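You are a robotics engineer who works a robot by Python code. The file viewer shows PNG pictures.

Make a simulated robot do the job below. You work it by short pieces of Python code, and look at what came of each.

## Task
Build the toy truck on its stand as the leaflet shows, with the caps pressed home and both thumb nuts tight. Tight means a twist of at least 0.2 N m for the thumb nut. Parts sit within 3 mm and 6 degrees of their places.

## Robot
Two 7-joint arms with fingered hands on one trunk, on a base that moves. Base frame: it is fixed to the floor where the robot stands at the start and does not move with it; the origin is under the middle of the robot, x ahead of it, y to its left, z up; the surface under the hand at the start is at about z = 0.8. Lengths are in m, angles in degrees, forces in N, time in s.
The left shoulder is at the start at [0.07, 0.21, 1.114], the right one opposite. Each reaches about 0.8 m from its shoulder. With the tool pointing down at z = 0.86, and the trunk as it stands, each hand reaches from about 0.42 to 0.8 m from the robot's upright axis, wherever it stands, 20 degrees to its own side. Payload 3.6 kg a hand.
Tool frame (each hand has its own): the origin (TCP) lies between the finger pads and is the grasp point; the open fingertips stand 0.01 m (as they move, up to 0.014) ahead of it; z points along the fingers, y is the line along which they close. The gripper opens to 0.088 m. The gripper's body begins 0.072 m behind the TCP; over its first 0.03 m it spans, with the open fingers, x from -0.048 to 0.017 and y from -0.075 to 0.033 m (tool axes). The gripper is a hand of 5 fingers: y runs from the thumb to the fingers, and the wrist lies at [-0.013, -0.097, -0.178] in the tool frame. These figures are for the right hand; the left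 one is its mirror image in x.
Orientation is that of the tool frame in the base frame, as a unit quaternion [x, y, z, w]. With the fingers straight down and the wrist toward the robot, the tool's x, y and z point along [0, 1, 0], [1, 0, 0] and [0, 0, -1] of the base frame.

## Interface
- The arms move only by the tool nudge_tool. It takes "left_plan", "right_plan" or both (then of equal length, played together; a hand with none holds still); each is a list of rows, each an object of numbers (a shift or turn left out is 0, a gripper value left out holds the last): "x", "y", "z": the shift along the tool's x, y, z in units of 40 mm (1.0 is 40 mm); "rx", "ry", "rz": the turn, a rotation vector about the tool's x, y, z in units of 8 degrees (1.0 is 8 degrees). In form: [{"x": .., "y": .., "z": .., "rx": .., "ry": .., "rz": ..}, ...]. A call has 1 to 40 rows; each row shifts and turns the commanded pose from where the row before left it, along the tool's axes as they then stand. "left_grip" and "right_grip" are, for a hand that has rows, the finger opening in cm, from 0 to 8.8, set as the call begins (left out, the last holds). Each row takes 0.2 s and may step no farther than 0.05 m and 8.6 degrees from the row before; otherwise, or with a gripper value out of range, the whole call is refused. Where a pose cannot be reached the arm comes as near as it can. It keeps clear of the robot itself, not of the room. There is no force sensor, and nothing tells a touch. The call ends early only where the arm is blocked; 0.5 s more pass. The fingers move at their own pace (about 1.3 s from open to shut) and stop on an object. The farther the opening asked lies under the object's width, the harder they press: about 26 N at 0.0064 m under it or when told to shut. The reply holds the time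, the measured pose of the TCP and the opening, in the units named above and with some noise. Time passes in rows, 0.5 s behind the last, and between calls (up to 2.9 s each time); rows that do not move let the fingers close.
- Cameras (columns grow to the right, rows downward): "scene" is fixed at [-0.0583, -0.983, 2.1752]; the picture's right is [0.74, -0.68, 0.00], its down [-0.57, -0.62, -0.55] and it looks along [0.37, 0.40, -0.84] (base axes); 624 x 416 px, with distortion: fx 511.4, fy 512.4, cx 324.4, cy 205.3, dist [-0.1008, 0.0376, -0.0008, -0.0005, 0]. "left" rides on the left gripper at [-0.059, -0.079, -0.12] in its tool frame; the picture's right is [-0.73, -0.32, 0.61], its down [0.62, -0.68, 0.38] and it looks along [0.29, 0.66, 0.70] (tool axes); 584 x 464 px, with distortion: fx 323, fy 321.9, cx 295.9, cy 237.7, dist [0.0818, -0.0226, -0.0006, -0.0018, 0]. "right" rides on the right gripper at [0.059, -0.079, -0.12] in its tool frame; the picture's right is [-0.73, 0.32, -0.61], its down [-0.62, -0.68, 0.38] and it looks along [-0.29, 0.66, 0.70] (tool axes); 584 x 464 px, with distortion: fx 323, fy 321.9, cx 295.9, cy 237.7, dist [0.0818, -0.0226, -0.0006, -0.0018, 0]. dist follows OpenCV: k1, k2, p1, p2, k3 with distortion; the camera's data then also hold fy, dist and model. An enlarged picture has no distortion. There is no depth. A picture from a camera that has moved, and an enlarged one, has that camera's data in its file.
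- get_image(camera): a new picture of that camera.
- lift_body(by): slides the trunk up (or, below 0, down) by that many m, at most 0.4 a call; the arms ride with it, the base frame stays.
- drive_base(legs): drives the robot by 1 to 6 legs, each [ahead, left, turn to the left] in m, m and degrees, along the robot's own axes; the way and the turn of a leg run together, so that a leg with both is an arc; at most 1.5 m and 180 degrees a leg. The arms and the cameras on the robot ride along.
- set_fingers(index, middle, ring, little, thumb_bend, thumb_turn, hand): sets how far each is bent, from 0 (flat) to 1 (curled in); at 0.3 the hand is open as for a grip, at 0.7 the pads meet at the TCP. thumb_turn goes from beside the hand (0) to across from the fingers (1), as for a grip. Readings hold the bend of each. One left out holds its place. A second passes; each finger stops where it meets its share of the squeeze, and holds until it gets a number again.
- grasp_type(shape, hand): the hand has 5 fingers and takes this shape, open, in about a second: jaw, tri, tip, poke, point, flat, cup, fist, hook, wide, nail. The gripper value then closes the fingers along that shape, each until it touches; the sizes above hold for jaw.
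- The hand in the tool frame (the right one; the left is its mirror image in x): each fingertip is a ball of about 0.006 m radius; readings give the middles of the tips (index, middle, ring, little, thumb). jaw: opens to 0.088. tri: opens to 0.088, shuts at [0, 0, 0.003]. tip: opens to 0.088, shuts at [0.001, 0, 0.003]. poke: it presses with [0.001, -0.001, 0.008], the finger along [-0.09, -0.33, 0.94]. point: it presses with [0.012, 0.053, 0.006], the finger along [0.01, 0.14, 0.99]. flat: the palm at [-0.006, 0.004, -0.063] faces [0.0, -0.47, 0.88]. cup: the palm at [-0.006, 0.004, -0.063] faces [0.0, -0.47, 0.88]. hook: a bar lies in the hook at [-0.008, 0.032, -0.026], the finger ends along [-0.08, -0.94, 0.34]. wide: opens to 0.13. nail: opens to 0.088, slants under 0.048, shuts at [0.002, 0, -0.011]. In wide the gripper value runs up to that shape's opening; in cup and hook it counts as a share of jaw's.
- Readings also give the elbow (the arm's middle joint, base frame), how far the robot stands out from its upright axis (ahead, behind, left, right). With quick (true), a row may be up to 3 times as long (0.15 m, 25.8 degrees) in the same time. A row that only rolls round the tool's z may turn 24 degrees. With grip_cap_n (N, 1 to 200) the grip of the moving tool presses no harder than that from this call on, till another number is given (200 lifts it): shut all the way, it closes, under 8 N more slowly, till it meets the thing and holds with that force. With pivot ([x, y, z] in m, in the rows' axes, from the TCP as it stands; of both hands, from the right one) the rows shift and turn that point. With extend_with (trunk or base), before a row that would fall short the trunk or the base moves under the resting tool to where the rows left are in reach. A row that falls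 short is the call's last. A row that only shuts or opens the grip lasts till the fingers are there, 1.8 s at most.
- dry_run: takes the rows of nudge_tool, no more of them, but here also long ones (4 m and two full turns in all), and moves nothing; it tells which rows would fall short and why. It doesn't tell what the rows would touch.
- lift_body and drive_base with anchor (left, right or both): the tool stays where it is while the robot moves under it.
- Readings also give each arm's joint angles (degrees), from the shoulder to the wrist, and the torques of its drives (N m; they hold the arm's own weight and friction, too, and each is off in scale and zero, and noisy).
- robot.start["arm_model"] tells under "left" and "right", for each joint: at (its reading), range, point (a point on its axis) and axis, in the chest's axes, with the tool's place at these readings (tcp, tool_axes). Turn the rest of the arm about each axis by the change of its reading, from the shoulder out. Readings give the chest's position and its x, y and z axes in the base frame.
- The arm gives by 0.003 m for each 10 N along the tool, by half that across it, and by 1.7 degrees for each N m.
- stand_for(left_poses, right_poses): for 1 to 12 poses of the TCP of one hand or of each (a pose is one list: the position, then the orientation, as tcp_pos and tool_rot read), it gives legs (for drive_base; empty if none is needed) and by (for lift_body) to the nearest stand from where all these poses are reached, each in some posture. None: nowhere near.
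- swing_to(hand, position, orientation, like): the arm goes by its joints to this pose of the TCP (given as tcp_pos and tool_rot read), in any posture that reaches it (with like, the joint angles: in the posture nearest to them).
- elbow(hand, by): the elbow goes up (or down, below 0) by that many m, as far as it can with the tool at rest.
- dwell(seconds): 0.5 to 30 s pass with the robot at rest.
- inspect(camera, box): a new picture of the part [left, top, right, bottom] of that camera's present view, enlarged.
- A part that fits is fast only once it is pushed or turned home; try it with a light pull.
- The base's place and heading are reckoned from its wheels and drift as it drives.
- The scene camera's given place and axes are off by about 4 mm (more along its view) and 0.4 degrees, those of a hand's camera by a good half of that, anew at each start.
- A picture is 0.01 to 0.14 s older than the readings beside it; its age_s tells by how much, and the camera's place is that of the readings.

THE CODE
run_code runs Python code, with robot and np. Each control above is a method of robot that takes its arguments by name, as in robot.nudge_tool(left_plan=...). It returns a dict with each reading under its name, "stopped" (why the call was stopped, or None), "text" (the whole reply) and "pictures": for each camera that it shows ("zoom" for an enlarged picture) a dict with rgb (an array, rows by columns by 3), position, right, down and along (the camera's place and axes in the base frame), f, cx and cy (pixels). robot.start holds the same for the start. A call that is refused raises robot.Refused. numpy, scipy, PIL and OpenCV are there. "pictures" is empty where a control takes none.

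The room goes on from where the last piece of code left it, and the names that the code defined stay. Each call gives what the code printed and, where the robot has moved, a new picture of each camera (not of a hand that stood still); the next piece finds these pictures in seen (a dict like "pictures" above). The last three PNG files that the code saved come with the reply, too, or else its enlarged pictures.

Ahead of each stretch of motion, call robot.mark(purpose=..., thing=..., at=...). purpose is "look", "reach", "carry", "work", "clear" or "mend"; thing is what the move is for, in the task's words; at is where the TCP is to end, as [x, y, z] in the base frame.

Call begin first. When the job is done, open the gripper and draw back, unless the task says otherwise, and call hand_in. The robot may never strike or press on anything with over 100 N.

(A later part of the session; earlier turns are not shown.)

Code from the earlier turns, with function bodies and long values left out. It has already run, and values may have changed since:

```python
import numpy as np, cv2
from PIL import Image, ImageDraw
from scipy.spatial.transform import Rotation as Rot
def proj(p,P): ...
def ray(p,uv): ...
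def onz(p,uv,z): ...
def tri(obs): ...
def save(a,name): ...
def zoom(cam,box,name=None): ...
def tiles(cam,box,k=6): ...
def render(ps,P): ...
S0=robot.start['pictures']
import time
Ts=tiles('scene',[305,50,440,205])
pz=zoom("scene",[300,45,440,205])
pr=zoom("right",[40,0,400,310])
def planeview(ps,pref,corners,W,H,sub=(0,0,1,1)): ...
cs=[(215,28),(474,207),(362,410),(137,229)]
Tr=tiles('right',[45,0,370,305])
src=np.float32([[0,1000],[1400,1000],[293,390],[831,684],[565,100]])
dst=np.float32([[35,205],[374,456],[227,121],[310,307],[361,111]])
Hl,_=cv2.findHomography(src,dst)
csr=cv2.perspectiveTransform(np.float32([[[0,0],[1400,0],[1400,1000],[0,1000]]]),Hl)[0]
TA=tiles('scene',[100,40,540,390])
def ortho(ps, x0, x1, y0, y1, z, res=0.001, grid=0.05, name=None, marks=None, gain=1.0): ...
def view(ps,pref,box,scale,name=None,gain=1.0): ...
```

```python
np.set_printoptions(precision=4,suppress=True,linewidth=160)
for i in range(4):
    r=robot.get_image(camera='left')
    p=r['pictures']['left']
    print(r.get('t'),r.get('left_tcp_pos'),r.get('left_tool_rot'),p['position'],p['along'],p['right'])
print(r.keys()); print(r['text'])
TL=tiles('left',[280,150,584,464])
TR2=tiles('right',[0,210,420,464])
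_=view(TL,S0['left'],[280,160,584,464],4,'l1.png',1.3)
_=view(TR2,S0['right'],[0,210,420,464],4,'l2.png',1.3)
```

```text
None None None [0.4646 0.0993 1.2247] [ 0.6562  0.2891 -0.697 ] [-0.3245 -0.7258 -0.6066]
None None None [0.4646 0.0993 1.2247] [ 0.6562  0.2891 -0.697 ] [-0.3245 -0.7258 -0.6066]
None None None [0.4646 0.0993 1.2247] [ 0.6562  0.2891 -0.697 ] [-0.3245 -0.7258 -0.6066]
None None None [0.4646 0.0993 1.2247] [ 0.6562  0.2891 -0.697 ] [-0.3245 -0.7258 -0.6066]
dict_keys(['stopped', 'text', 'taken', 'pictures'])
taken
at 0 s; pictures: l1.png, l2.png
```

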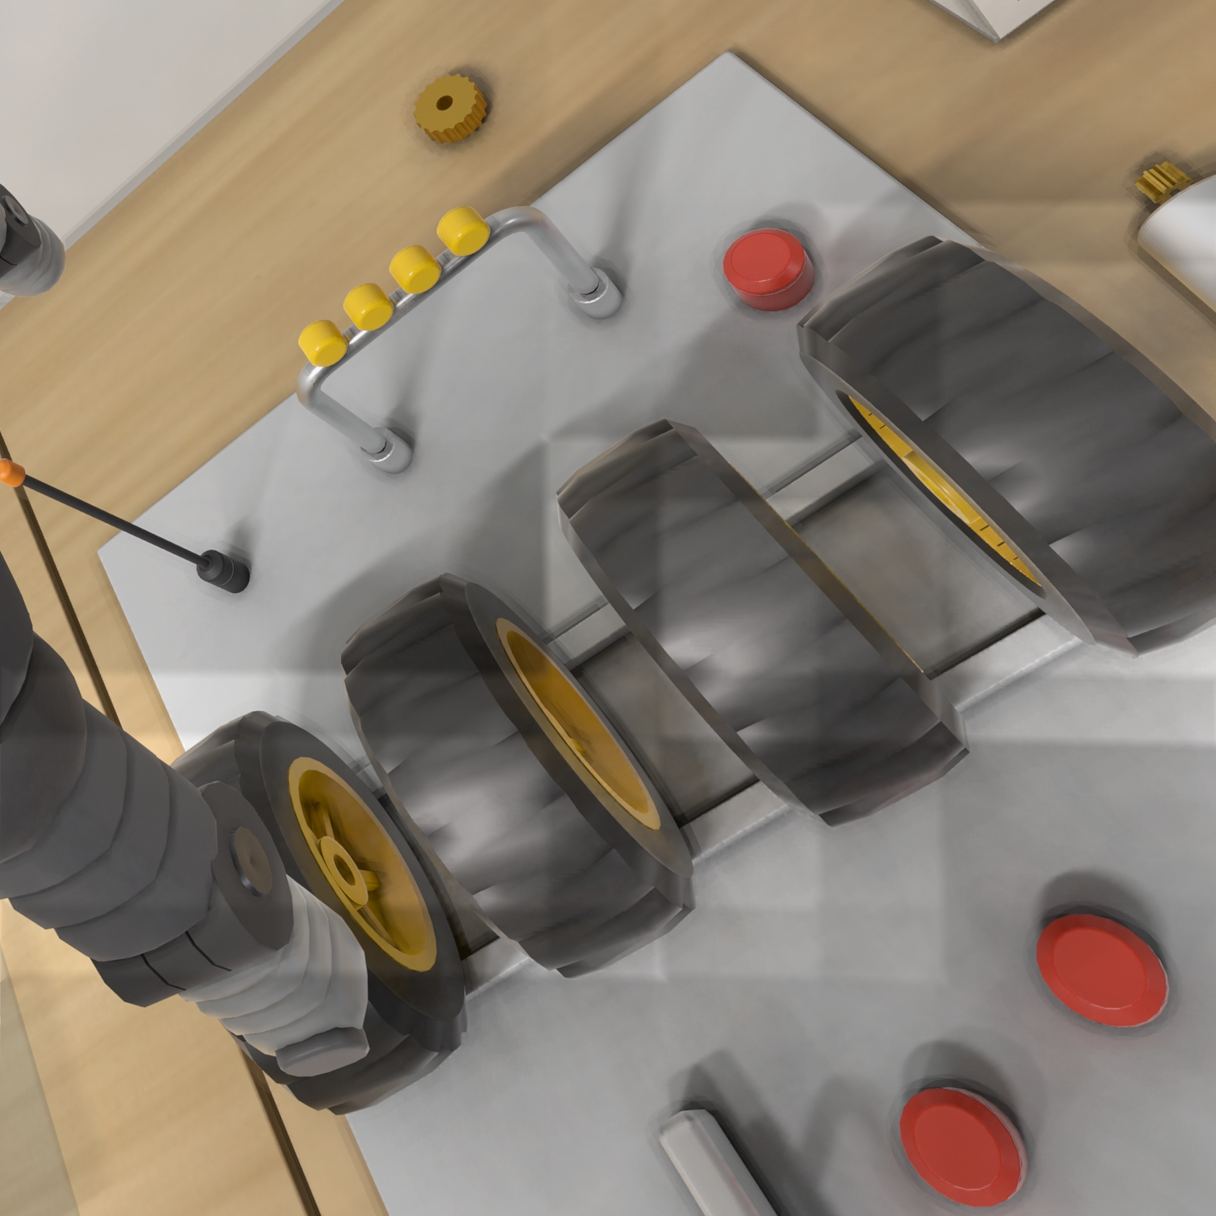

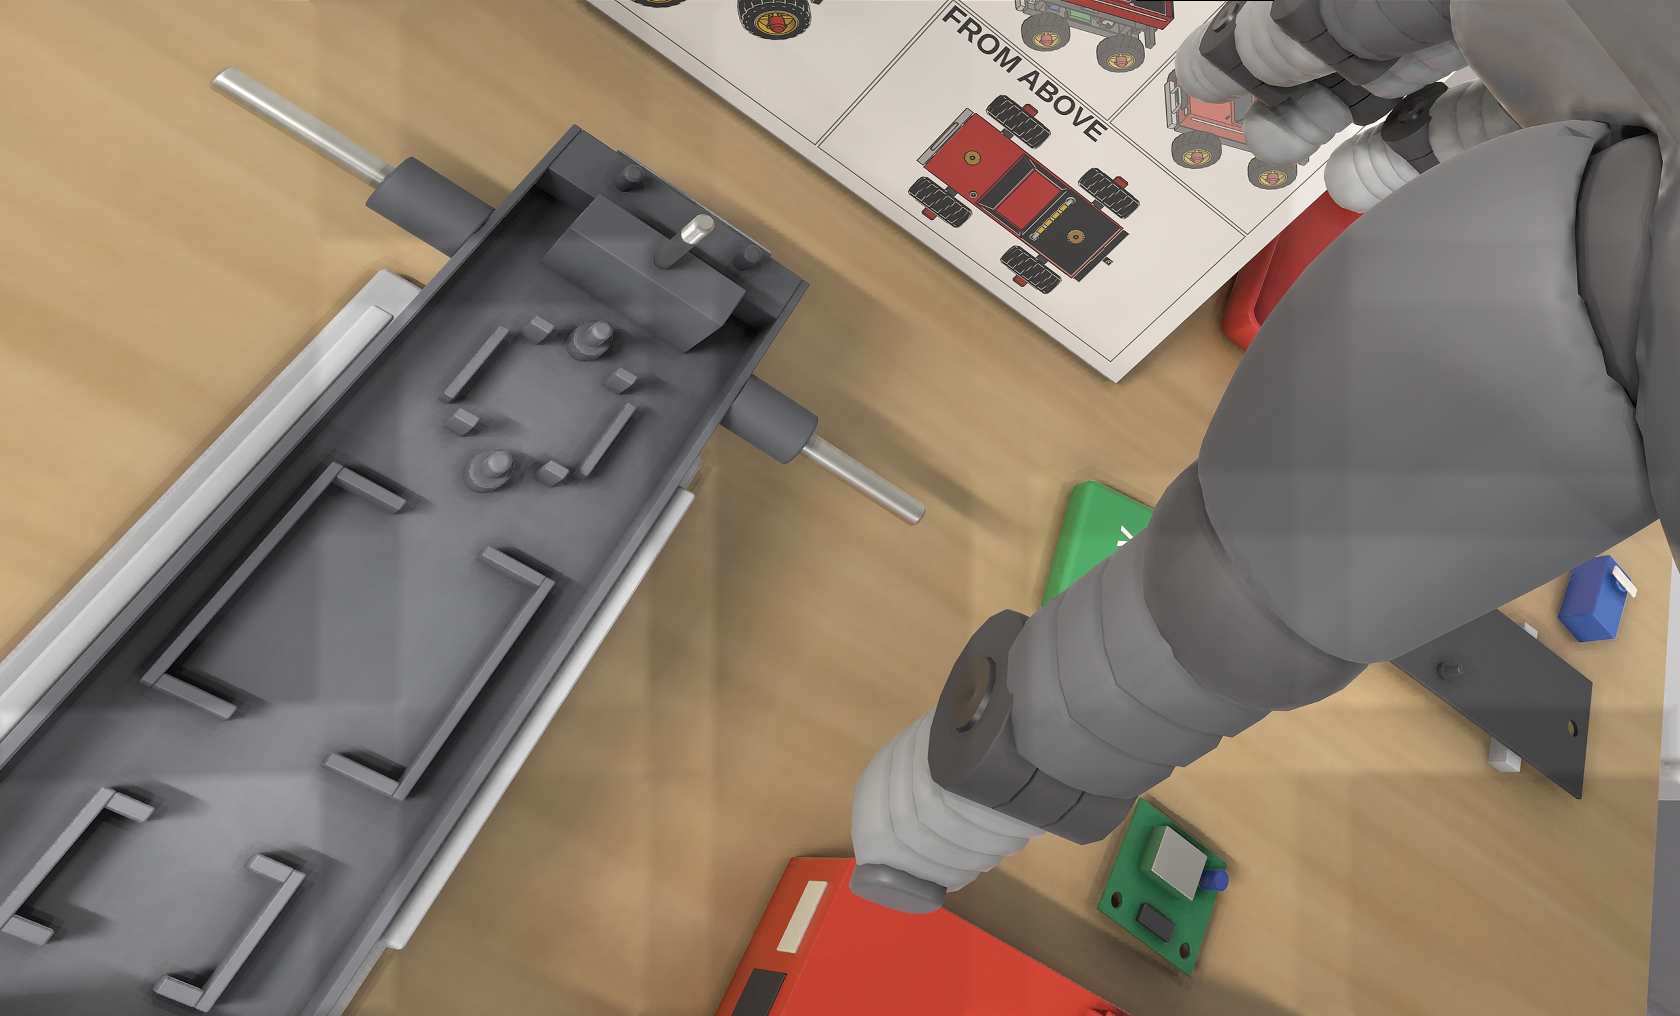

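```python
TL2=tiles('left',[410,0,584,175])
def gray(im):
    g=cv2.cvtColor(im,cv2.COLOR_RGB2GRAY).astype(np.float32)
    return g
def norml(im,s=12):
    g=np.log(gray(im)+12); g=cv2.GaussianBlur(g,(0,0),1.2)
    return g-cv2.GaussianBlur(g,(0,0),s)
REF=planeview(Ts,pz,cs,1400,1000)
save(REF,'pics/ref.png')
REFn=norml(REF)
refpts=cv2.goodFeaturesToTrack(REFn,400,0.05,28,blockSize=11).reshape(-1,2)
refpts=np.array([q for q in refpts if 30<q[0]<1370 and 30<q[1]<970 and not (q[0]<330 and q[1]>660)]).round().astype(int)
print(len(refpts))
def leafdirs(pref,corners,q):
    Hm=cv2.getPerspectiveTransform(np.float32([[0,0],[1,0],[1,1],[0,1]]),np.float32(corners))
    uv=cv2.perspectiveTransform((np.asarray(q,float)/[1399,999]).reshape(-1,1,2),Hm).reshape(-1,2)
    return ray(pref,uv)
def match(imn,valid,pts,refn,R=22,S=30,th=0.8):
    out={}
    H,W=imn.shape
    for i,(u,v) in enumerate(pts):
        if u-R-S<0 or v-R-S<0 or u+R+S>=W or v+R+S>=H: continue
        if not valid[v-R:v+R,u-R:u+R].all(): continue
        c=cv2.matchTemplate(imn[v-R-S:v+R+S+1,u-R-S:u+R+S+1],refn[v-R:v+R+1,u-R:u+R+1],cv2.TM_CCOEFF_NORMED)
        _,m,_,(a,b)=cv2.minMaxLoc(c)
        if m<th or a in(0,2*S) or b in(0,2*S): continue
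        da=0.5*(c[b,a-1]-c[b,a+1])/(c[b,a-1]-2*c[b,a]+c[b,a+1]); db=0.5*(c[b-1,a]-c[b+1,a])/(c[b-1,a]-2*c[b,a]+c[b+1,a])
        out[i]=(u+a+da-S,v+b+db-S)
    return out
def camdir(p,d): return np.stack([d@p['right'],d@p['down'],d@p['along']],-1)
imr=planeview(Tr,pr,csr,1400,1000)
m=match(norml(imr),imr.sum(-1)>0,refpts,REFn)
idx=list(m); Hh,inl=cv2.findHomography(refpts[idx].astype(float),np.array([m[i] for i in idx]),cv2.RANSAC,1.5)
print(len(m),inl.sum())
idxr=np.array(idx)[inl.ravel()>0]
dS=leafdirs(pz,cs,refpts); dR=leafdirs(pr,csr,[m[i] for i in idxr])
X=[]
for i,d in zip(idxr,dR):
    A=np.zeros((3,3)); b=np.zeros(3)
    for o,dd in((pz['position'],dS[i]),(pr['position'],d)):
        M=np.eye(3)-np.outer(dd,dd); A+=M; b+=M@o
    X.append(np.linalg.solve(A,b))
X=np.array(X)
A=np.c_[np.ones(len(idxr)),refpts[idxr]]
co=np.linalg.lstsq(A,X,rcond=None)[0]; print(co[0],co[1]*1400,co[2]*1000,np.abs(A@co-X).max())
u,v=np.meshgrid(np.arange(1400),np.arange(1000))
Pl=co[0]+u[...,None]*co[1]+v[...,None]*co[2]
iml=render(TL2,Pl)
ml=match(norml(iml),iml.sum(-1)>0,refpts,REFn,S=45,th=0.7); print(len(ml))
for i in list(ml)[:30]: print(refpts[i],np.round(np.array(ml[i])-refpts[i],1),end='; ')
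save(iml[::2,::2],'l1.png')
```

```text
268
226 226
[ 0.8584 -0.0283  1.0537] [-0.0022 -0.4297  0.0133] [-0.1512 -0.0035 -0.2645] 0.004201930722703362
0
at 0 s; pictures: ref.png, l1.png
```

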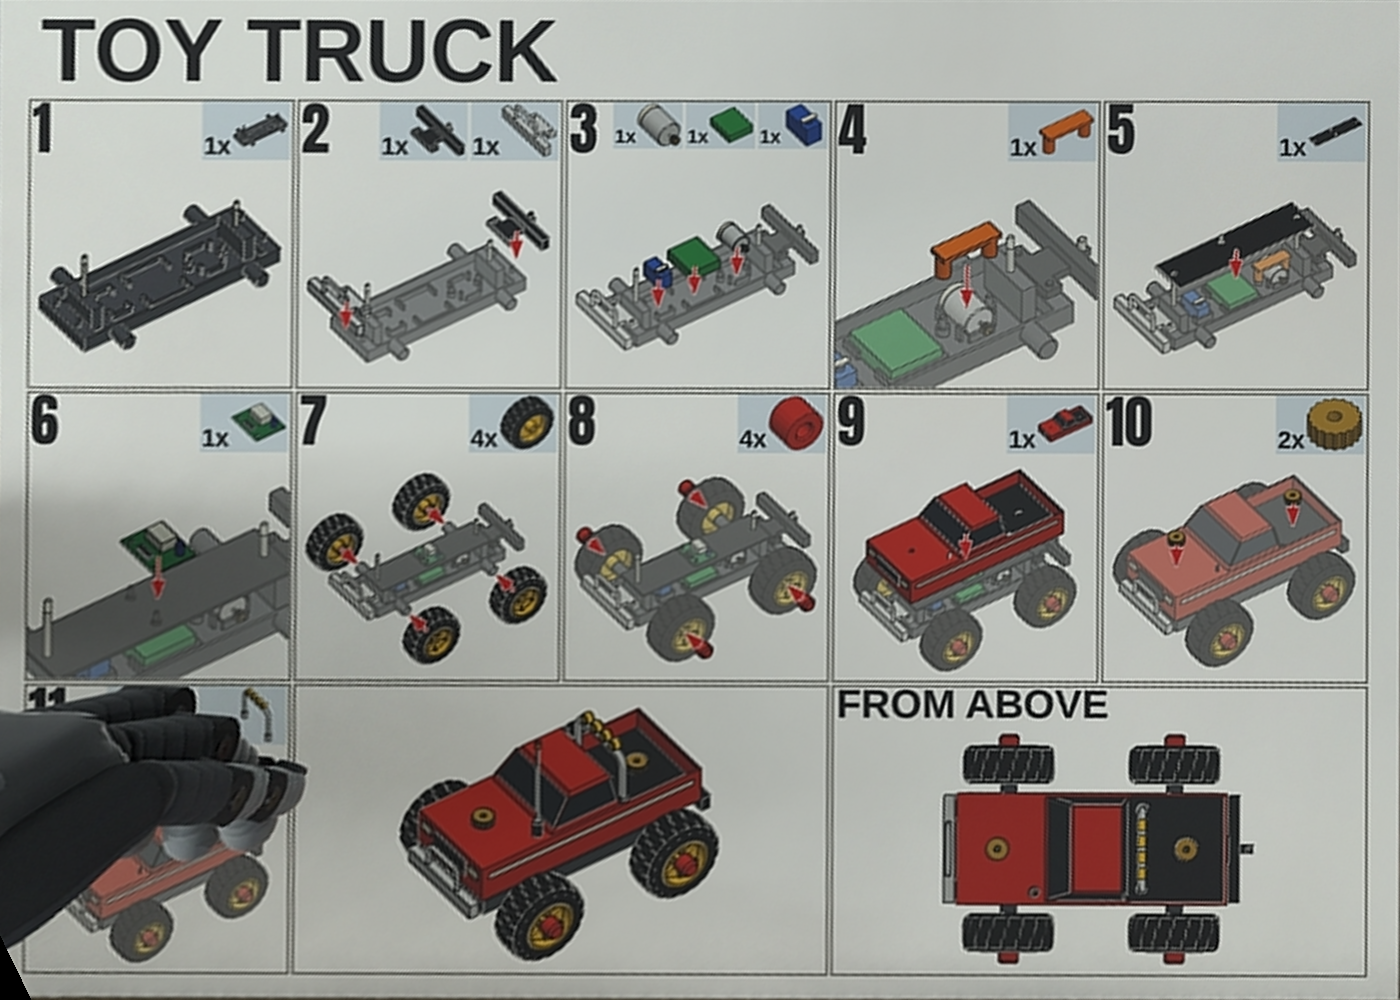

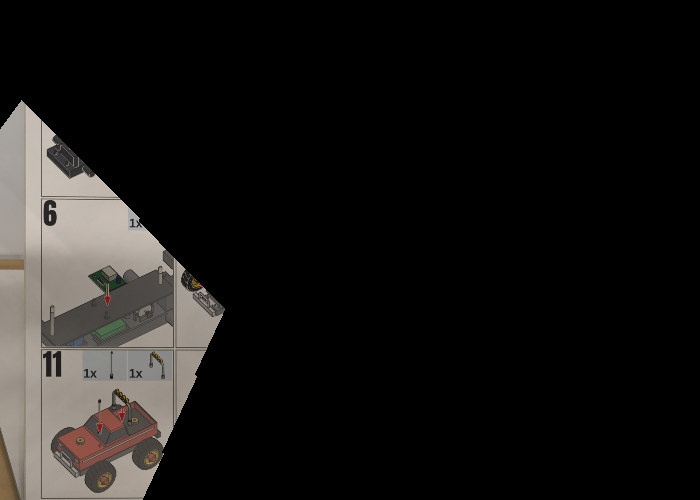

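```python
imr2=cv2.warpPerspective(imr,Hh,(1400,1000),flags=cv2.INTER_CUBIC|cv2.WARP_INVERSE_MAP)
msk=np.zeros((1000,1400),np.float32); msk[:, :1050]=1; msk*= (cv2.erode((imr2.sum(-1)>0).astype(np.uint8),np.ones((61,61)))>0)
msk=cv2.GaussianBlur(msk,(0,0),8)
REFn=norml(imr2)*msk+norml(REF)*(1-msk)
old=refpts.copy()
rp=cv2.goodFeaturesToTrack(REFn,400,0.05,28,blockSize=11).reshape(-1,2)
refpts=np.array([q for q in rp if 24<q[0]<1375 and 30<q[1]<976]).round().astype(int)
print(len(refpts))
def leafobs(ps,L,pad=120,S=30,th=0.75,iters=2):
    # L: 3x3 (origin, du, dv) ; returns idx, world dirs (in the given camera pose)
    u,v=np.meshgrid(np.arange(-pad,1400+pad),np.arange(-pad,1000+pad))
    Hc=np.eye(3); rn=np.pad(REFn,pad)
    for it in range(iters):
        q=cv2.perspectiveTransform(np.stack([u,v],-1).reshape(-1,1,2).astype(np.float64),Hc).reshape(u.shape+(2,))
        P=L[0]+q[...,:1]*L[1]+q[...,1:]*L[2]
        im=render(ps,P)
        m=match(norml(im),im.sum(-1)>0,refpts+pad,rn,S=S if it==0 else 5,th=th if it else 0.6)
        idx=np.array(list(m))
        if len(idx)<6: return None
        got=cv2.perspectiveTransform((np.array([m[i] for i in idx])-pad).reshape(-1,1,2),Hc).reshape(-1,2)
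        Hn,inl=cv2.findHomography(refpts[idx].astype(float),got,cv2.RANSAC,1.5 if it==0 else 1.0)
        if Hn is None: return None
        k=inl.ravel()>0; idx=idx[k]; got=got[k]; Hc=Hn
    P=L[0]+got[:,:1]*L[1]+got[:,1:]*L[2]
    d=P-ps[0]['position']; d/=np.linalg.norm(d,axis=1,keepdims=True)
    return idx,camdir(ps[0],d)
oL=leafobs(TL2,co,S=80); oR=leafobs(Tr,co); oS=leafobs(Ts,co)
print([len(o[0]) for o in (oL,oR,oS)])
def crops(items,name,half=0.012,n=240,gain=1.4,cols=6):
    # items: (label, tiles, P). shows crop centred on P with a cross; returns virtual cams
    ims=[];cams=[]
    for it in items:
        lab,ps,P=it[:3]; h=it[3] if len(it)>3 else half
        p=ps[0]; a=np.asarray(P,float)-p['position']; D=np.linalg.norm(a); a/=D
        r=p['right']-a*(a@p['right']); r/=np.linalg.norm(r); d=np.cross(a,r)
        vc=dict(position=p['position'],right=r,down=d,along=a,f=n/2/h*D,cx=n/2,cy=n/2,par=p)
        u,v=np.meshgrid(np.arange(n),np.arange(n))
        im=render(ps,vc['position']+ray(vc,np.stack([u,v],-1)))
        im=(255*(im/255.)**(1/gain)).astype(np.uint8)
        I=Image.fromarray(im); dr=ImageDraw.Draw(I)
        c=n//2
        for s in(-1,1):
            dr.line([c+s*4,c,c+s*12,c],fill=(0,255,255)); dr.line([c,c+s*4,c,c+s*12],fill=(0,255,255))
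        dr.text((3,3),str(len(ims))+' '+lab,fill=(0,255,255)); dr.rectangle([0,0,n-1,n-1],outline=(255,255,255))
        ims.append(np.array(I)); cams.append(vc)
    cols=min(cols,len(ims)); rows=-(-len(ims)//cols)
    M=np.zeros((rows*n,cols*n,3),np.uint8)
    for i,im in enumerate(ims):
        M[i//cols*n:i//cols*n+n,i%cols*n:i%cols*n+n]=im; cams[i]['off']=np.array([i%cols*n,i//cols*n])
    save(M,name); return cams
def V(pref,box,scale,uv): return pref['position']+ray(pref,np.array(box[:2])+np.array(uv)/scale)
vs2=lambda uv:(S0['scene'],np.array([140,50])+np.array(uv)/6)
vs3=lambda uv:(S0['scene'],np.array([290,160])+np.array(uv)/6)
vl=lambda uv:(S0['left'],np.array([280,160])+np.array(uv)/4)
vr=lambda uv:(S0['right'],np.array([0,210])+np.array(uv)/4)
F={'rstud':[vs2((1101,686)),vr((703,223))],
 'deckc':[vs3((1033,686)),vr((1581,799))],
 'deckh':[vs3((1050,633)),vr((1573,728))],
 'bh1':[vs3((484,556)),vr((1116,899))],
 'batc':[vs2((948,812)),vr((335,463))],
 'srvc':[vs2((848,906)),vr((107,788))],
 'nut':[vs2((969,275)),vl((445,103))],
 'matc':[vs2((677,156)),vl((98,549))],
 'cap1':[vs2((465,487)),vl((961,1146))],
 'cap2':[vs2((537,517)),vl((1102,970))],
 'ant':[vs2((638,63)),vl((8,472))]}
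items=[]
for k,o in F.items():
    X,res=tri(o); print(k,X,res)
    for p,uv in o:
        ps=TA if p is S0['scene'] else (TR2 if p is S0['right'] else TL)
        items.append((k,ps,p['position']+ray(p,uv)*np.linalg.norm(X-p['position'])))
CC=crops(items,'l1.png',0.012,200,cols=8); CI=items
```

```text
289
[28, 253, 245]
rstud [ 0.5959 -0.2618  0.918 ] [0.0048 0.0048]
deckc [ 0.676  -0.7788  0.8121] [0.0058 0.0058]
deckh [ 0.7044 -0.7664  0.8132] [0.0058 0.0058]
bh1 [ 0.5302 -0.5415  0.8087] [0.0059 0.0059]
batc [ 0.5111 -0.2324  0.8584] [0.0054 0.0054]
srvc [ 0.4331 -0.2438  0.8631] [0.0052 0.0052]
nut [0.8074 0.0881 0.8152] [0.0044 0.0044]
matc [0.7479 0.3068 0.8049] [0.0032 0.0032]
cap1 [0.4732 0.1558 0.8245] [0.0032 0.0032]
cap2 [0.4901 0.1087 0.8235] [0.0037 0.0037]
ant [0.7019 0.2603 0.9381] [0.0033 0.0033]
at 0 s; pictures: l1.png
```

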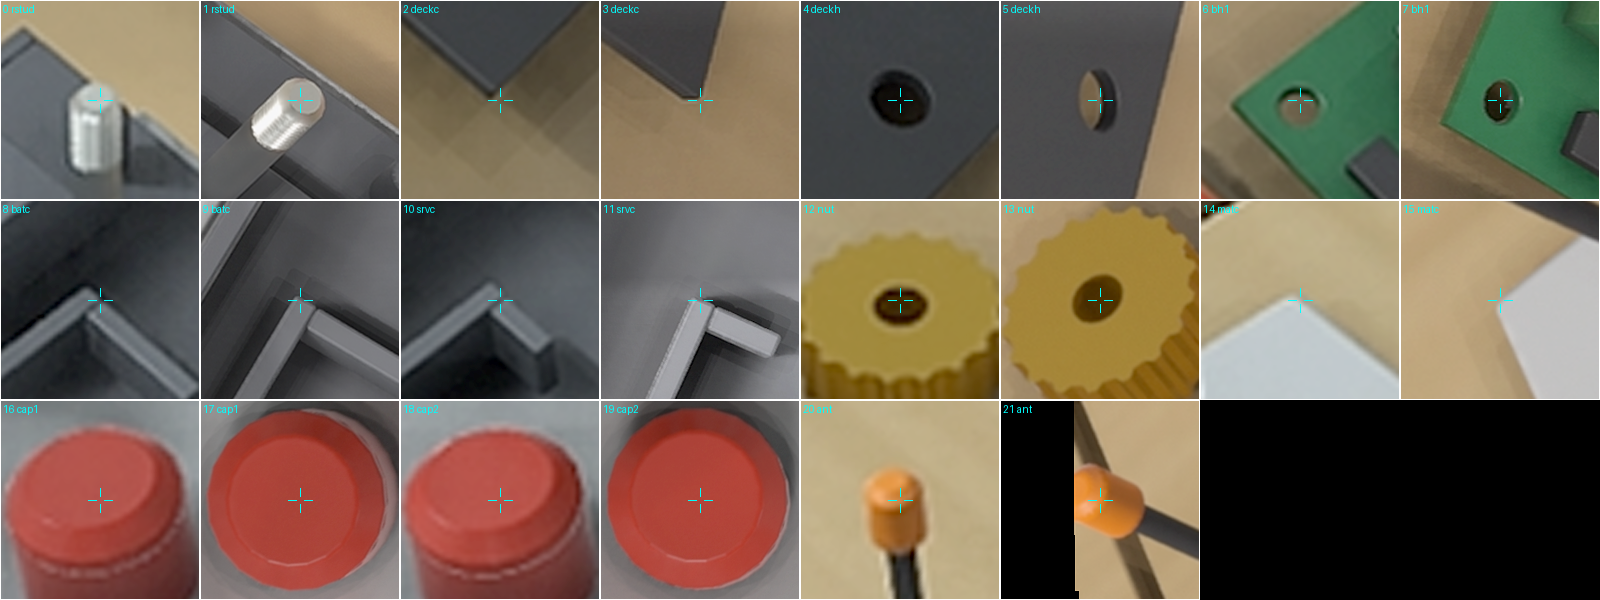

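```python
from scipy.optimize import least_squares
VIEWS={}; OBS=[]; LEAF={}; ZEQ=[]
def axes(p): 
    R=np.stack([p['right'],p['down'],p['along']],1); U,_,Vt=np.linalg.svd(R); return U@Vt
def addview(name,cam,p,stand=0):
    VIEWS[name]=dict(cam=cam,R=axes(p),t=np.array(p['position']),stand=stand)
addview('S','scene',S0['scene']); addview('L0','left',S0['left']); addview('R0','right',S0['right'])
LEAF={'S':oS,'L0':oL,'R0':oR}
def cdir(cams,i,uv):
    vc=cams[i]; return camdir(vc['par'],ray(vc,np.array(uv,float)-vc['off']))
picks=[(96,98),(306,96),(495,90),(701,98),(900,98),(1098,100),(1299,107),(1502,102),
(88,289),(299,297),(491,287),(696,298),(901,306),(1097,298),(1291,295),(1496,309),
(91,475),(292,499),(492,479),(696,497)]
for i,uv in enumerate(picks):
    ps=CI[i][1]; vn='S' if ps is TA else ('R0' if ps is TR2 else 'L0')
    OBS.append((vn,CI[i][0],cdir(CC,i,uv)))
ZEQ=[('deckc','deckh'),('cap1','cap2')]
CAL={}
SIGV=(0.0006,np.radians(0.06))
def solveBA(verbose=True):
    vn=[v for v in VIEWS if VIEWS[v]['cam']!='scene']; pn=sorted({o[1] for o in OBS}); sn=sorted({VIEWS[v]['stand'] for v in VIEWS}-{0})
    keys=[('m',c,6) for c in('scene','left','right')]+[('v',v,6) for v in vn]+[('s',s,3) for s in sn]+[('p',p,3) for p in pn]+[('L',0,11)]
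    off={};n=0
    for a,b,k in keys: off[a,b]=slice(n,n+k); n+=k
    x0=np.zeros(n)
    for (a,b),s in off.items():
        if (a,b) in CAL: x0[s]=CAL[a,b]
        elif a=='p':
            A=np.eye(3)*1e-6; bb=np.array([0.6,-0.2,0.85])*1e-6
            for v,q,d in OBS:
                if q==b:
                    dd=VIEWS[v]['R']@d; M=np.eye(3)-np.outer(dd,dd); A+=M; bb+=M@VIEWS[v]['t']
            x0[s]=np.linalg.solve(A,bb)
        elif a=='L': x0[s]=np.r_[co[0],co[1]*1400,co[2]*1000,0,0]
    def pose(x,v):
        W=VIEWS[v]; m=x[off['m',W['cam']]].copy()
        if W['cam']!='scene': m=m+x[off['v',v]]
        R=W['R']@Rot.from_rotvec(m[3:]).as_matrix(); t=W['t']+W['R']@m[:3]
        if W['stand'] and W['cam']!='scene':
            s=x[off['s',W['stand']]]; Rz=Rot.from_rotvec([0,0,s[2]]).as_matrix()
            R=Rz@R; t=Rz@(t-PIV)+PIV+[s[0],s[1],0]
        return R,t
    def res(x,detail=False):
        out=[];det={}
        out.append(x[off['m','scene']]/np.r_[.003,.003,.008,[np.radians(.3)]*3])
        for c in('left','right'): out.append(x[off['m',c]]/np.r_[.0015,.0015,.003,[np.radians(.18)]*3])
        for v in vn: out.append(x[off['v',v]]/np.r_[[SIGV[0]]*3,[SIGV[1]]*3])
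        for s in sn: out.append(x[off['s',s]]/[.02,.02,.03])
        Ps={v:pose(x,v) for v in VIEWS}
        for v,q,d in OBS:
            R,t=Ps[v]; e=(x[off['p',q]]-t)@R; D=np.linalg.norm(e); r=np.cross(e/D,d)*D
            out.append(r/(0.0003 if VIEWS[v]['cam']=='scene' else 0.0002)); det[v,q]=np.linalg.norm(r)
        L=x[off['L',0]]
        for v,(idx,d) in LEAF.items():
            R,t=Ps[v]; q=refpts[idx]/[1400,1000]
            P=(L[:3]+q[:,:1]*L[3:6]+q[:,1:]*L[6:9])/(1+q@L[9:])[:,None]
            e=(P-t)@R; r=np.cross(e,d)
            out.append(r.ravel()/(0.00015*np.sqrt(max(1,len(idx)/20)))); det[v,'leaf']=np.sqrt((r**2).sum(1).mean())
        out.append(L[9:]/0.02)
        for a,b in ZEQ: out.append([(x[off['p',a]][2]-x[off['p',b]][2])/0.0002])
        return det if detail else np.concatenate(out)
    sol=least_squares(res,x0,x_scale=1e-3,method='lm')
    for k,s in off.items(): CAL[k]=sol.x[s]
    cov=np.linalg.pinv(sol.jac.T@sol.jac); sd=np.sqrt(np.diag(cov))
    if verbose:
        print('cost',2*sol.cost)
        for (a,b),s in off.items():
            if a in'mv': print(a,b,np.round(sol.x[s]*[1e3,1e3,1e3,57.3,57.3,57.3],2),np.round(sd[s]*[1e3,1e3,1e3,57.3,57.3,57.3],2) if a=='m' else '')
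            elif a=='s': print(a,b,np.round(sol.x[s]*[1e3,1e3,57.3],2),np.round(sd[s]*[1e3,1e3,57.3],2))
            elif a=='p' and verbose>1: print(a,b,sol.x[s],np.round(sd[s]*1e3,1))
        det=res(sol.x,True); print({k:round(e*1e3,2) for k,e in det.items() if e>0.0003 or k[1]=='leaf'})
PIV=np.array([0.5,-0.27,0])
solveBA(2)
L=CAL['L',0]
def leafP(u,v):
    L=CAL['L',0]; q=np.array([u/1400,v/1000]); return (L[:3]+q[0]*L[3:6]+q[1]*L[6:9])/(1+q@L[9:])
for q in[(29,100),(1368,102),(1365,976),(25,973)]: print(leafP(*q))
```

```text
cost 10.277998862564766
m scene [-1.82  1.06  1.2  -0.13 -0.19  0.28] [2.44 2.39 6.08 0.1  0.1  0.13]
m left [-0.24  0.12 -0.68 -0.08 -0.1  -0.02] [1.29 1.3  2.17 0.13 0.13 0.12]
m right [ 0.43 -0.16  2.06 -0.04  0.09 -0.14] [1.25 1.2  1.88 0.13 0.12 0.11]
v L0 [-0.04  0.02 -0.03 -0.01 -0.01 -0.  ] 
v R0 [ 0.07 -0.03  0.08 -0.    0.01 -0.02] 
p batc [ 0.5067 -0.2324  0.8616] [1.9 1.6 2.8]
p bh1 [ 0.5257 -0.5413  0.8092] [2.1 2.6 2.8]
p cap1 [0.4703 0.1591 0.8242] [2.  1.8 3. ]
p cap2 [0.4869 0.1112 0.8242] [2.  1.7 3. ]
p deckc [ 0.6706 -0.7758  0.8143] [2.6 3.6 2.9]
p deckh [ 0.699  -0.7643  0.8143] [2.6 3.5 2.9]
p matc [0.7413 0.3067 0.808 ] [3.  2.8 3.8]
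p nut [0.8026 0.0889 0.8153] [2.9 1.8 3.2]
p rstud [ 0.5896 -0.2631  0.9234] [2.  1.6 2.5]
p srvc [ 0.4301 -0.2428  0.863 ] [1.8 1.6 2.8]
{('S', 'leaf'): np.float64(0.04), ('L0', 'leaf'): np.float64(0.04), ('R0', 'leaf'): np.float64(0.03)}
[ 0.8262 -0.0456  1.0386]
[ 0.8342 -0.4458  1.0381]
[ 0.7037 -0.4478  0.8116]
[ 0.6958 -0.0488  0.812 ]
at 0 s; pictures: none, as the robot has not moved
```

```python
STAND=0
def standT(s):
    if not s or ('s',s) not in CAL: return np.eye(3),np.zeros(3)
    c=CAL['s',s]; Rz=Rot.from_rotvec([0,0,c[2]]).as_matrix()
    return Rz,PIV-Rz@PIV+[c[0],c[1],0]
def fix(ps,cam,view=None,stand=None):
    if isinstance(ps,dict): return fix([ps],cam,view,stand)[0]
    p=ps[0]; R0=axes(p); m=CAL['m',cam].copy()
    if view is not None and cam!='scene': m=m+CAL['v',view]; stand=VIEWS[view]['stand']
    if stand is None: stand=STAND
    R=R0@Rot.from_rotvec(m[3:]).as_matrix(); t=p['position']+R0@m[:3]
    if cam!='scene':
        Rz,tt=standT(stand); R=Rz@R; t=Rz@t+tt
    return [dict(q,position=t,right=R[:,0],down=R[:,1],along=R[:,2]) for q in ps]
fA=fix(TA,'scene'); fL=fix(TL,'left','L0'); fR=fix(TR2,'right','R0')
sS=fix(S0['scene'],'scene'); sL=fix(S0['left'],'left','L0'); sR=fix(S0['right'],'right','R0')
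a=ortho(fA,0.32,0.66,-0.42,-0.12,0.8625,0.0004,0.02,gain=1.6)
b=ortho(fR,0.32,0.66,-0.42,-0.12,0.8625,0.0004,0.02,gain=1.3)
save(np.hstack([a,b]),'l1.png')
vs2=lambda uv:(sS,np.array([140,50])+np.array(uv)/6)
vs3=lambda uv:(sS,np.array([290,160])+np.array(uv)/6)
vl=lambda uv:(sL,np.array([280,160])+np.array(uv)/4)
vr=lambda uv:(sR,np.array([0,210])+np.array(uv)/4)
F={'axRL':[vs2((932,641)),vr((220,76))],'axRR':[vs2((1245,905)),vr((918,516))],
'pinRL':[vs2((1113,703)),vr((632,174))],'pinRR':[vs2((1161,738)),vr((753,255))],
'cRL':[vs2((1083,670)),vr((575,125))],'cRR':[vs2((1199,769)),vr((808,284))],
'cp1':[vs2((1073,768)),vr((602,329))],'cp2':[vs2((1008,817)),vr((501,460))],
'blk1':[vs2((1058,710)),vr((597,196))],'blk2':[vs2((1126,770)),vr((727,323))],
'bodyc':[vs3((89,566)),vr((853,857))],
'horn':[vs3((1176,530)),vr((1624,581))],
'rb1':[vs2((745,205)),vl((322,342))],'rb4':[vs2((805,250)),vl((463,230))],
'antb':[vs2((660,207)),vl((210,564))],
'hubw':[vs2((505,277)),vl((343,872))],
}
for k,o in F.items(): print(k,*tri(o))
```

```text
axRL [ 0.574  -0.1438  0.8636] [0.0003 0.0003]
axRR [ 0.5791 -0.3831  0.8623] [0.0005 0.0005]
pinRL [ 0.6192 -0.2408  0.8615] [0.0004 0.0004]
pinRR [ 0.6122 -0.285   0.8791] [0.0002 0.0002]
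cRL [ 0.6179 -0.2183  0.8699] [0.0001 0.0001]
cRR [ 0.62   -0.307   0.8675] [0.0007 0.0007]
cp1 [ 0.5693 -0.2633  0.8707] [0.0002 0.0002]
cp2 [ 0.5238 -0.264   0.8715] [0.0006 0.0006]
blk1 [ 0.5889 -0.2367  0.8853] [0.0061 0.0061]
blk2 [ 0.5844 -0.29    0.884 ] [0.0017 0.0017]
bodyc [ 0.4351 -0.4176  0.8196] [0.0588 0.0588]
horn [ 0.7825 -0.7743  0.8285] [0.0001 0.0001]
rb1 [0.6956 0.1645 0.8922] [0.0001 0.0001]
rb4 [0.6974 0.111  0.8915] [0.0005 0.0005]
antb [0.6925 0.2555 0.83  ] [0.0001 0.0001]
hubw [0.5746 0.2517 0.8527] [0.0003 0.0003]
at 0 s; pictures: l1.png
```

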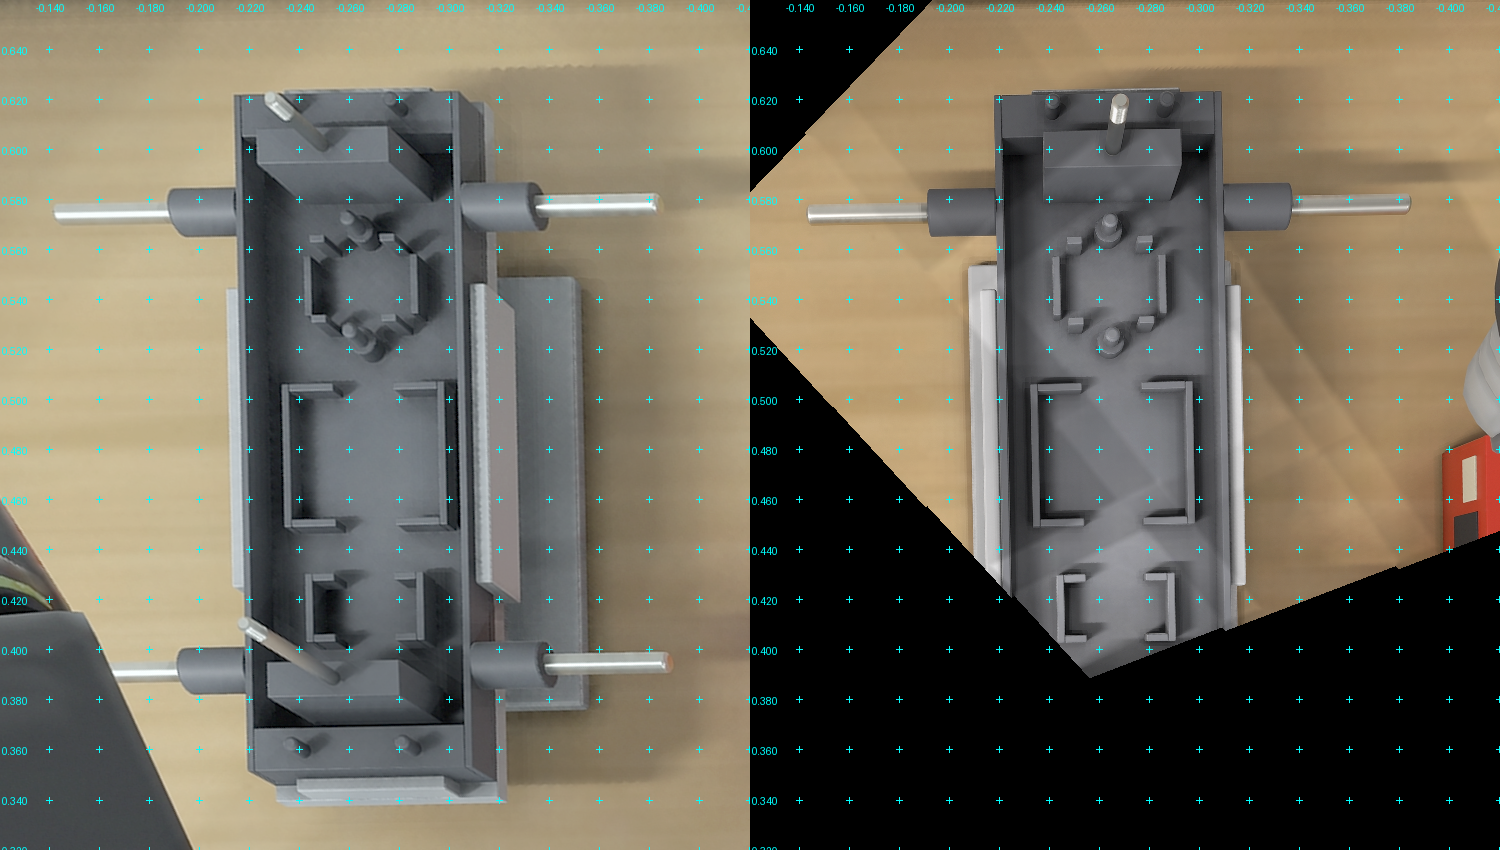

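```python
AM=robot.start['arm_model']
class Arm:
    def __init__(s,h):
        m=AM[h]; s.h=h; s.q0=np.radians(m['at']); s.lim=np.radians(m['range']); s.pt=np.array(m['point']); s.ax=np.array(m['axis']); s.ax/=np.linalg.norm(s.ax,axis=1,keepdims=True)
        s.p0=np.array(m['tcp']); A=np.array(m['tool_axes']).T; U,_,Vt=np.linalg.svd(A); s.R0=U@Vt
        s.K=[np.array([[0,-a[2],a[1]],[a[2],0,-a[0]],[-a[1],a[0],0]]) for a in s.ax]; s.K2=[k@k for k in s.K]
    def fk(s,q,full=False):
        R=np.eye(3); t=np.zeros(3); P=[];A=[]
        for i in range(7):
            P.append(R@s.pt[i]+t); A.append(R@s.ax[i])
            d=q[i]-s.q0[i]; Ri=np.eye(3)+np.sin(d)*s.K[i]+(1-np.cos(d))*s.K2[i]
            t=t+R@(s.pt[i]-Ri@s.pt[i]); R=R@Ri
        p=R@s.p0+t; Rt=R@s.R0
        return (p,Rt,np.array(P),np.array(A)) if full else (p,Rt)
    def ik(s,p,R,q,it=60,margin=np.radians(2),center=0.0):
        q=np.array(q,float); lo=s.lim[:,0]+margin; hi=s.lim[:,1]-margin
        for k in range(it):
            pp,RR,P,A=s.fk(q,True)
            e=np.r_[p-pp,0.2*Rot.from_matrix(R@RR.T).as_rotvec()]
            err=np.linalg.norm(e)
            if err<2e-4 and (not center or k>15): break
            J=np.vstack([np.cross(A,pp-P).T,0.2*A.T])
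            free=np.ones(7,bool)
            for _ in range(3):
                Jf=J*free; Ji=Jf.T@np.linalg.inv(Jf@Jf.T+1e-4*np.eye(6)); dq=Ji@e
                if center:
                    u=(q-(lo+hi)/2)/((hi-lo)/2); dq+=(np.eye(7)*free-Ji@Jf)@(-center*u**5*free)
                bad=free&(((q<=lo+1e-6)&(dq<0))|((q>=hi-1e-6)&(dq>0)))
                if not bad.any(): break
                free&=~bad
            n=np.abs(dq).max()
            if n>0.35: dq*=0.35/n
            q=np.clip(q+dq,lo,hi)
        return q,err
ARM={h:Arm(h) for h in('left','right')}
for h in ARM:
    print(h,ARM[h].fk(np.radians(robot.start[h+'_joint angles']))[0])
RD=np.array([[0,1,0],[1,0,0],[0,0,-1.]])
def Rz(a): return Rot.from_euler('z',a,degrees=True).as_matrix()
def Rx(a): return Rot.from_euler('x',a,degrees=True).as_matrix()
def Ry(a): return Rot.from_euler('y',a,degrees=True).as_matrix()
def Rdown(yaw,tx=0,ty=0): return Rz(yaw)@RD@Rx(tx)@Ry(ty)
rng=np.random.default_rng(0)
def sols(h,p,R,base=(0,0,0),cz=1.114,n=8,seeds=()):
    A=ARM[h]; B=Rz(base[2]); pc=B.T@(np.array(p)-[base[0],base[1],cz])-[0.004,0,0]; Rc=B.T@R
    out=[]
    for k in range(n+len(seeds)):
        q=seeds[k] if k<len(seeds) else A.lim[:,0]+(0.15+0.7*rng.random(7))*(A.lim[:,1]-A.lim[:,0])
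        q,e=A.ik(pc,Rc,q,it=40)
        if e<1e-3: out.append(q)
    return out
def reach(h,p,R,base,cz,n=5):
    A=ARM[h]; B=Rz(base[2]); pc=B.T@(np.array(p)-[base[0],base[1],cz])-[0.004,0,0]; Rc=B.T@R
    for k in range(n):
        q=A.q0 if k==0 else A.lim[:,0]+(0.15+0.7*rng.random(7))*(A.lim[:,1]-A.lim[:,0])
        q,e=A.ik(pc,Rc,q,it=30)
        if e<1e-3: return True
    return False
t0=time.time()
yaws=range(-180,180,15)
print('                       '+''.join('%-6d'%y for y in range(-180,180,90)))
for cz in(1.0,1.114,1.25):
  for nm,p in[('front',(0.33,-0.265,0.875)),('mid',(0.48,-0.265,0.865)),('rear',(0.65,-0.265,0.875)),('fb',(0.44,0.22,0.815)),('rb',(0.35,0.1,0.815))]:
    print('%-6s cz %.2f left     '%(nm,cz),''.join('#' if reach('left',p,Rdown(y),(0,-0.2,0),cz,3) else '.' for y in yaws))
print(time.time()-t0)
```

```text
left [ 0.538   0.1604 -0.0074]
right [ 0.483  -0.2899  0.0458]
                       -180  -90   0     90    
front  cz 1.00 left      #################.......
mid    cz 1.00 left      ...#############........
rear   cz 1.00 left      .......########.........
fb     cz 1.00 left      ......############.#.#.#
rb     cz 1.00 left      ###########.............
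front  cz 1.11 left      ################......##
mid    cz 1.11 left      ..##############........
rear   cz 1.11 left      .......########.........
fb     cz 1.11 left      .....############.##.###
rb     cz 1.11 left      .###########.....#......
front  cz 1.25 left      ##############..........
mid    cz 1.25 left      ..##############........
rear   cz 1.25 left      .........#####..........
fb     cz 1.25 left      ....####################
rb     cz 1.25 left      ################.##..#..
8.390463829040527
at 0 s; pictures: none, as the robot has not moved
```

```python
a=ortho(fA,0.30,0.54,0.0,0.30,0.818,0.0004,0.02,gain=1.5)
b=ortho(fA,0.34,0.92,-0.84,-0.36,0.815,0.0006,0.05,'l2.png',gain=1.4)
save(a,'l1.png')
def table(h,pts,base,czs=(1.114,),**k):
    print(h,base,' '*6+''.join('%-6d'%y for y in range(-180,180,90)))
    for cz in czs:
        for nm,p in pts:
            print('%-6s cz %.2f    '%(nm,cz),''.join('#' if reach(h,p,Rdown(y,**k),base,cz,4) else '.' for y in yaws))
pts=[('front',(0.33,-0.265,0.875)),('mid',(0.48,-0.265,0.865)),('rear',(0.65,-0.265,0.875)),('fb',(0.44,0.22,0.815)),('rb',(0.35,0.1,0.815)),('motor',(0.6,-0.03,0.815))]
table('right',pts,(0,0,0),(1.114,1.2))
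table('left',pts,(0,-0.25,0),(1.114,1.2))
```

```text
right (0, 0, 0)       -180  -90   0     90    
front  cz 1.11     ###.............########
mid    cz 1.11     .......###############..
rear   cz 1.11     ........##########......
fb     cz 1.11     .............######.....
rb     cz 1.11     #..........##.#######.##
motor  cz 1.11     ........#.##...#####....
front  cz 1.20     #..#..........##########
mid    cz 1.20     .#...####.#########..#..
rear   cz 1.20     ......###########.......
fb     cz 1.20     ............##.#####....
rb     cz 1.20     ...........#########.###
motor  cz 1.20     ........#.#########.....
left (0, -0.25, 0)       -180  -90   0     90    
front  cz 1.11     .################..###..
mid    cz 1.11     ..################......
rear   cz 1.11     .......#########........
fb     cz 1.11     ......#################.
rb     cz 1.11     ##############...##....#
motor  cz 1.11     .....##############.....
front  cz 1.20     ################........
mid    cz 1.20     ..################......
rear   cz 1.20     .......#########........
fb     cz 1.20     #....###################
rb     cz 1.20     #################....###
motor  cz 1.20     ......##############....
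at 0 s; pictures: l2.png, l1.png
```

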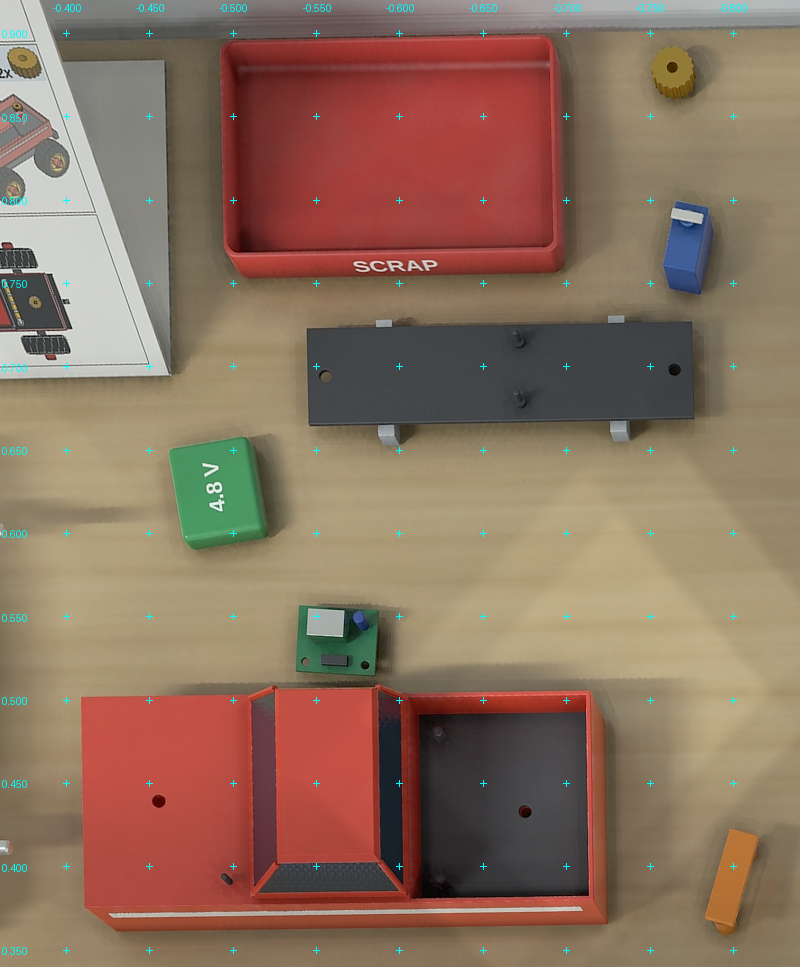

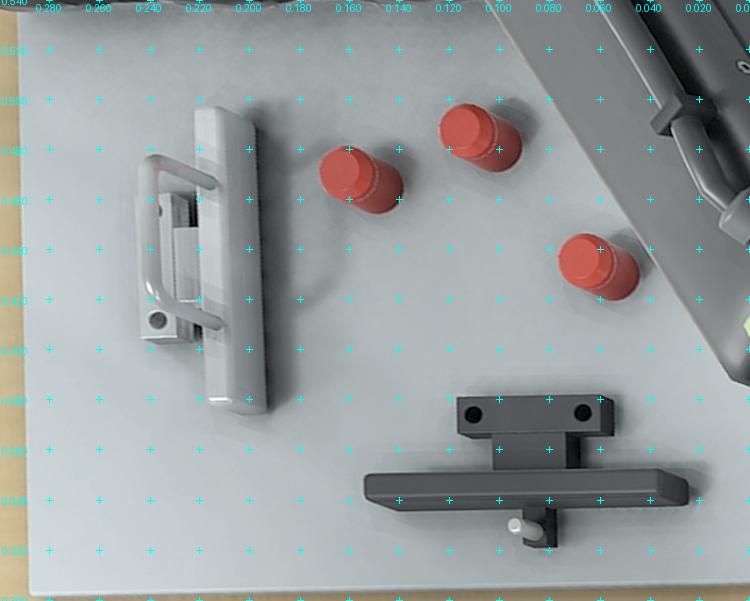

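```python
from scipy.spatial.transform import Slerp
def quat(R): return [float(v) for v in Rot.from_matrix(R).as_quat()]
def simpath(h,keys,base,cz,q,ds=0.04,da=10):
    # keys: list of (p,R); follows with local IK; returns list of (err, margin deg, q)
    A=ARM[h]; B=Rz(base[2]); out=[]
    p0,R0=A.fk(q)
    for p,R in keys:
        p1=B.T@(np.array(p)-[base[0],base[1],cz])-[0.004,0,0]; R1=B.T@R
        rv=Rot.from_matrix(R0.T@R1).as_rotvec(); n=int(max(np.linalg.norm(p1-p0)/ds,np.degrees(np.linalg.norm(rv))/da))+1
        we=0
        for k in range(1,n+1):
            q,e=A.ik(p0+(p1-p0)*k/n,R0@Rot.from_rotvec(rv*k/n).as_matrix(),q,it=17 if k==n else 6,center=0.15)
            we=max(we,e)
        mg=np.degrees(np.minimum(q-A.lim[:,0],A.lim[:,1]-q).min())
        out.append((we,e,mg,q.copy())); p0,R0=p1,R1
    return out
keys=[((0.48,0.21,0.95),Rdown(90)),((0.395,0.21,0.812),Rdown(90)),((0.39,0.1,0.97),Rdown(70)),((0.334,-0.224,0.88),Rdown(1)),((0.334,-0.1,0.97),Rdown(-90)),((0.345,0.047,0.812),Rdown(-179)),((0.45,-0.1,1.0),Rdown(-90)),((0.637,-0.22,0.88),Rdown(1)),((0.6,-0.03,0.95),Rdown(70)),((0.6,-0.03,0.82),Rdown(80)),((0.55,-0.2,0.98),Rdown(20)),((0.547,-0.264,0.875),Rdown(0))]
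t0=time.time()
for bx in(-0.06,0.0):
  for by in(-0.1,-0.2,-0.3):
    for cz in(1.114,1.22):
        o=simpath('left',keys,(bx,by,0),cz,ARM['left'].q0)
        print(bx,by,cz,' '.join(('X' if e>2e-3 else '%d'%mg).rjust(2) for we,e,mg,q in o))
print(time.time()-t0)
r=robot.stand_for(left_poses=[list(keys[i][0])+quat(keys[i][1]) for i in(1,3,5,7,9,11)]); print(r['text'])
```

```text
-0.06 -0.1 1.114  X  X  3  9 25  2 17  X  X  X  5  5
-0.06 -0.1 1.22  2  2  2  3 26  2 24  X  X  X  6  X
-0.06 -0.2 1.114  X  X  X  9 21  2 14 20  2  2  9 16
-0.06 -0.2 1.22  2  2  X  3 22  2 20 14  2  X  X  X
-0.06 -0.3 1.114  X  2  X  4 13  X  8 21  2  2 10 18
-0.06 -0.3 1.22  2  6  X  2 24  2 15 28  2  8 11 21
0.0 -0.1 1.114  X  X  4  5 12  2 21 11  2  X  6 10
0.0 -0.1 1.22  X  X  3  2 14  5 27  6  2  2  6  9
0.0 -0.2 1.114  X  X  X  8  7  2 17 15  2  2 10 14
0.0 -0.2 1.22  X  2  X  2  9  2 24 18  2  2  9 14
0.0 -0.3 1.114  X  X  X  X 10  X 10 17  2  2  9 14
0.0 -0.3 1.22  2  4  X  2 12  2 19 19  2  3  8 15
3.8866641521453857
legs: [[0.0, -0.075, 0.0], [0.0, 0.0, -30.0]]
by: 0.0
at 0 s; pictures: scene
```

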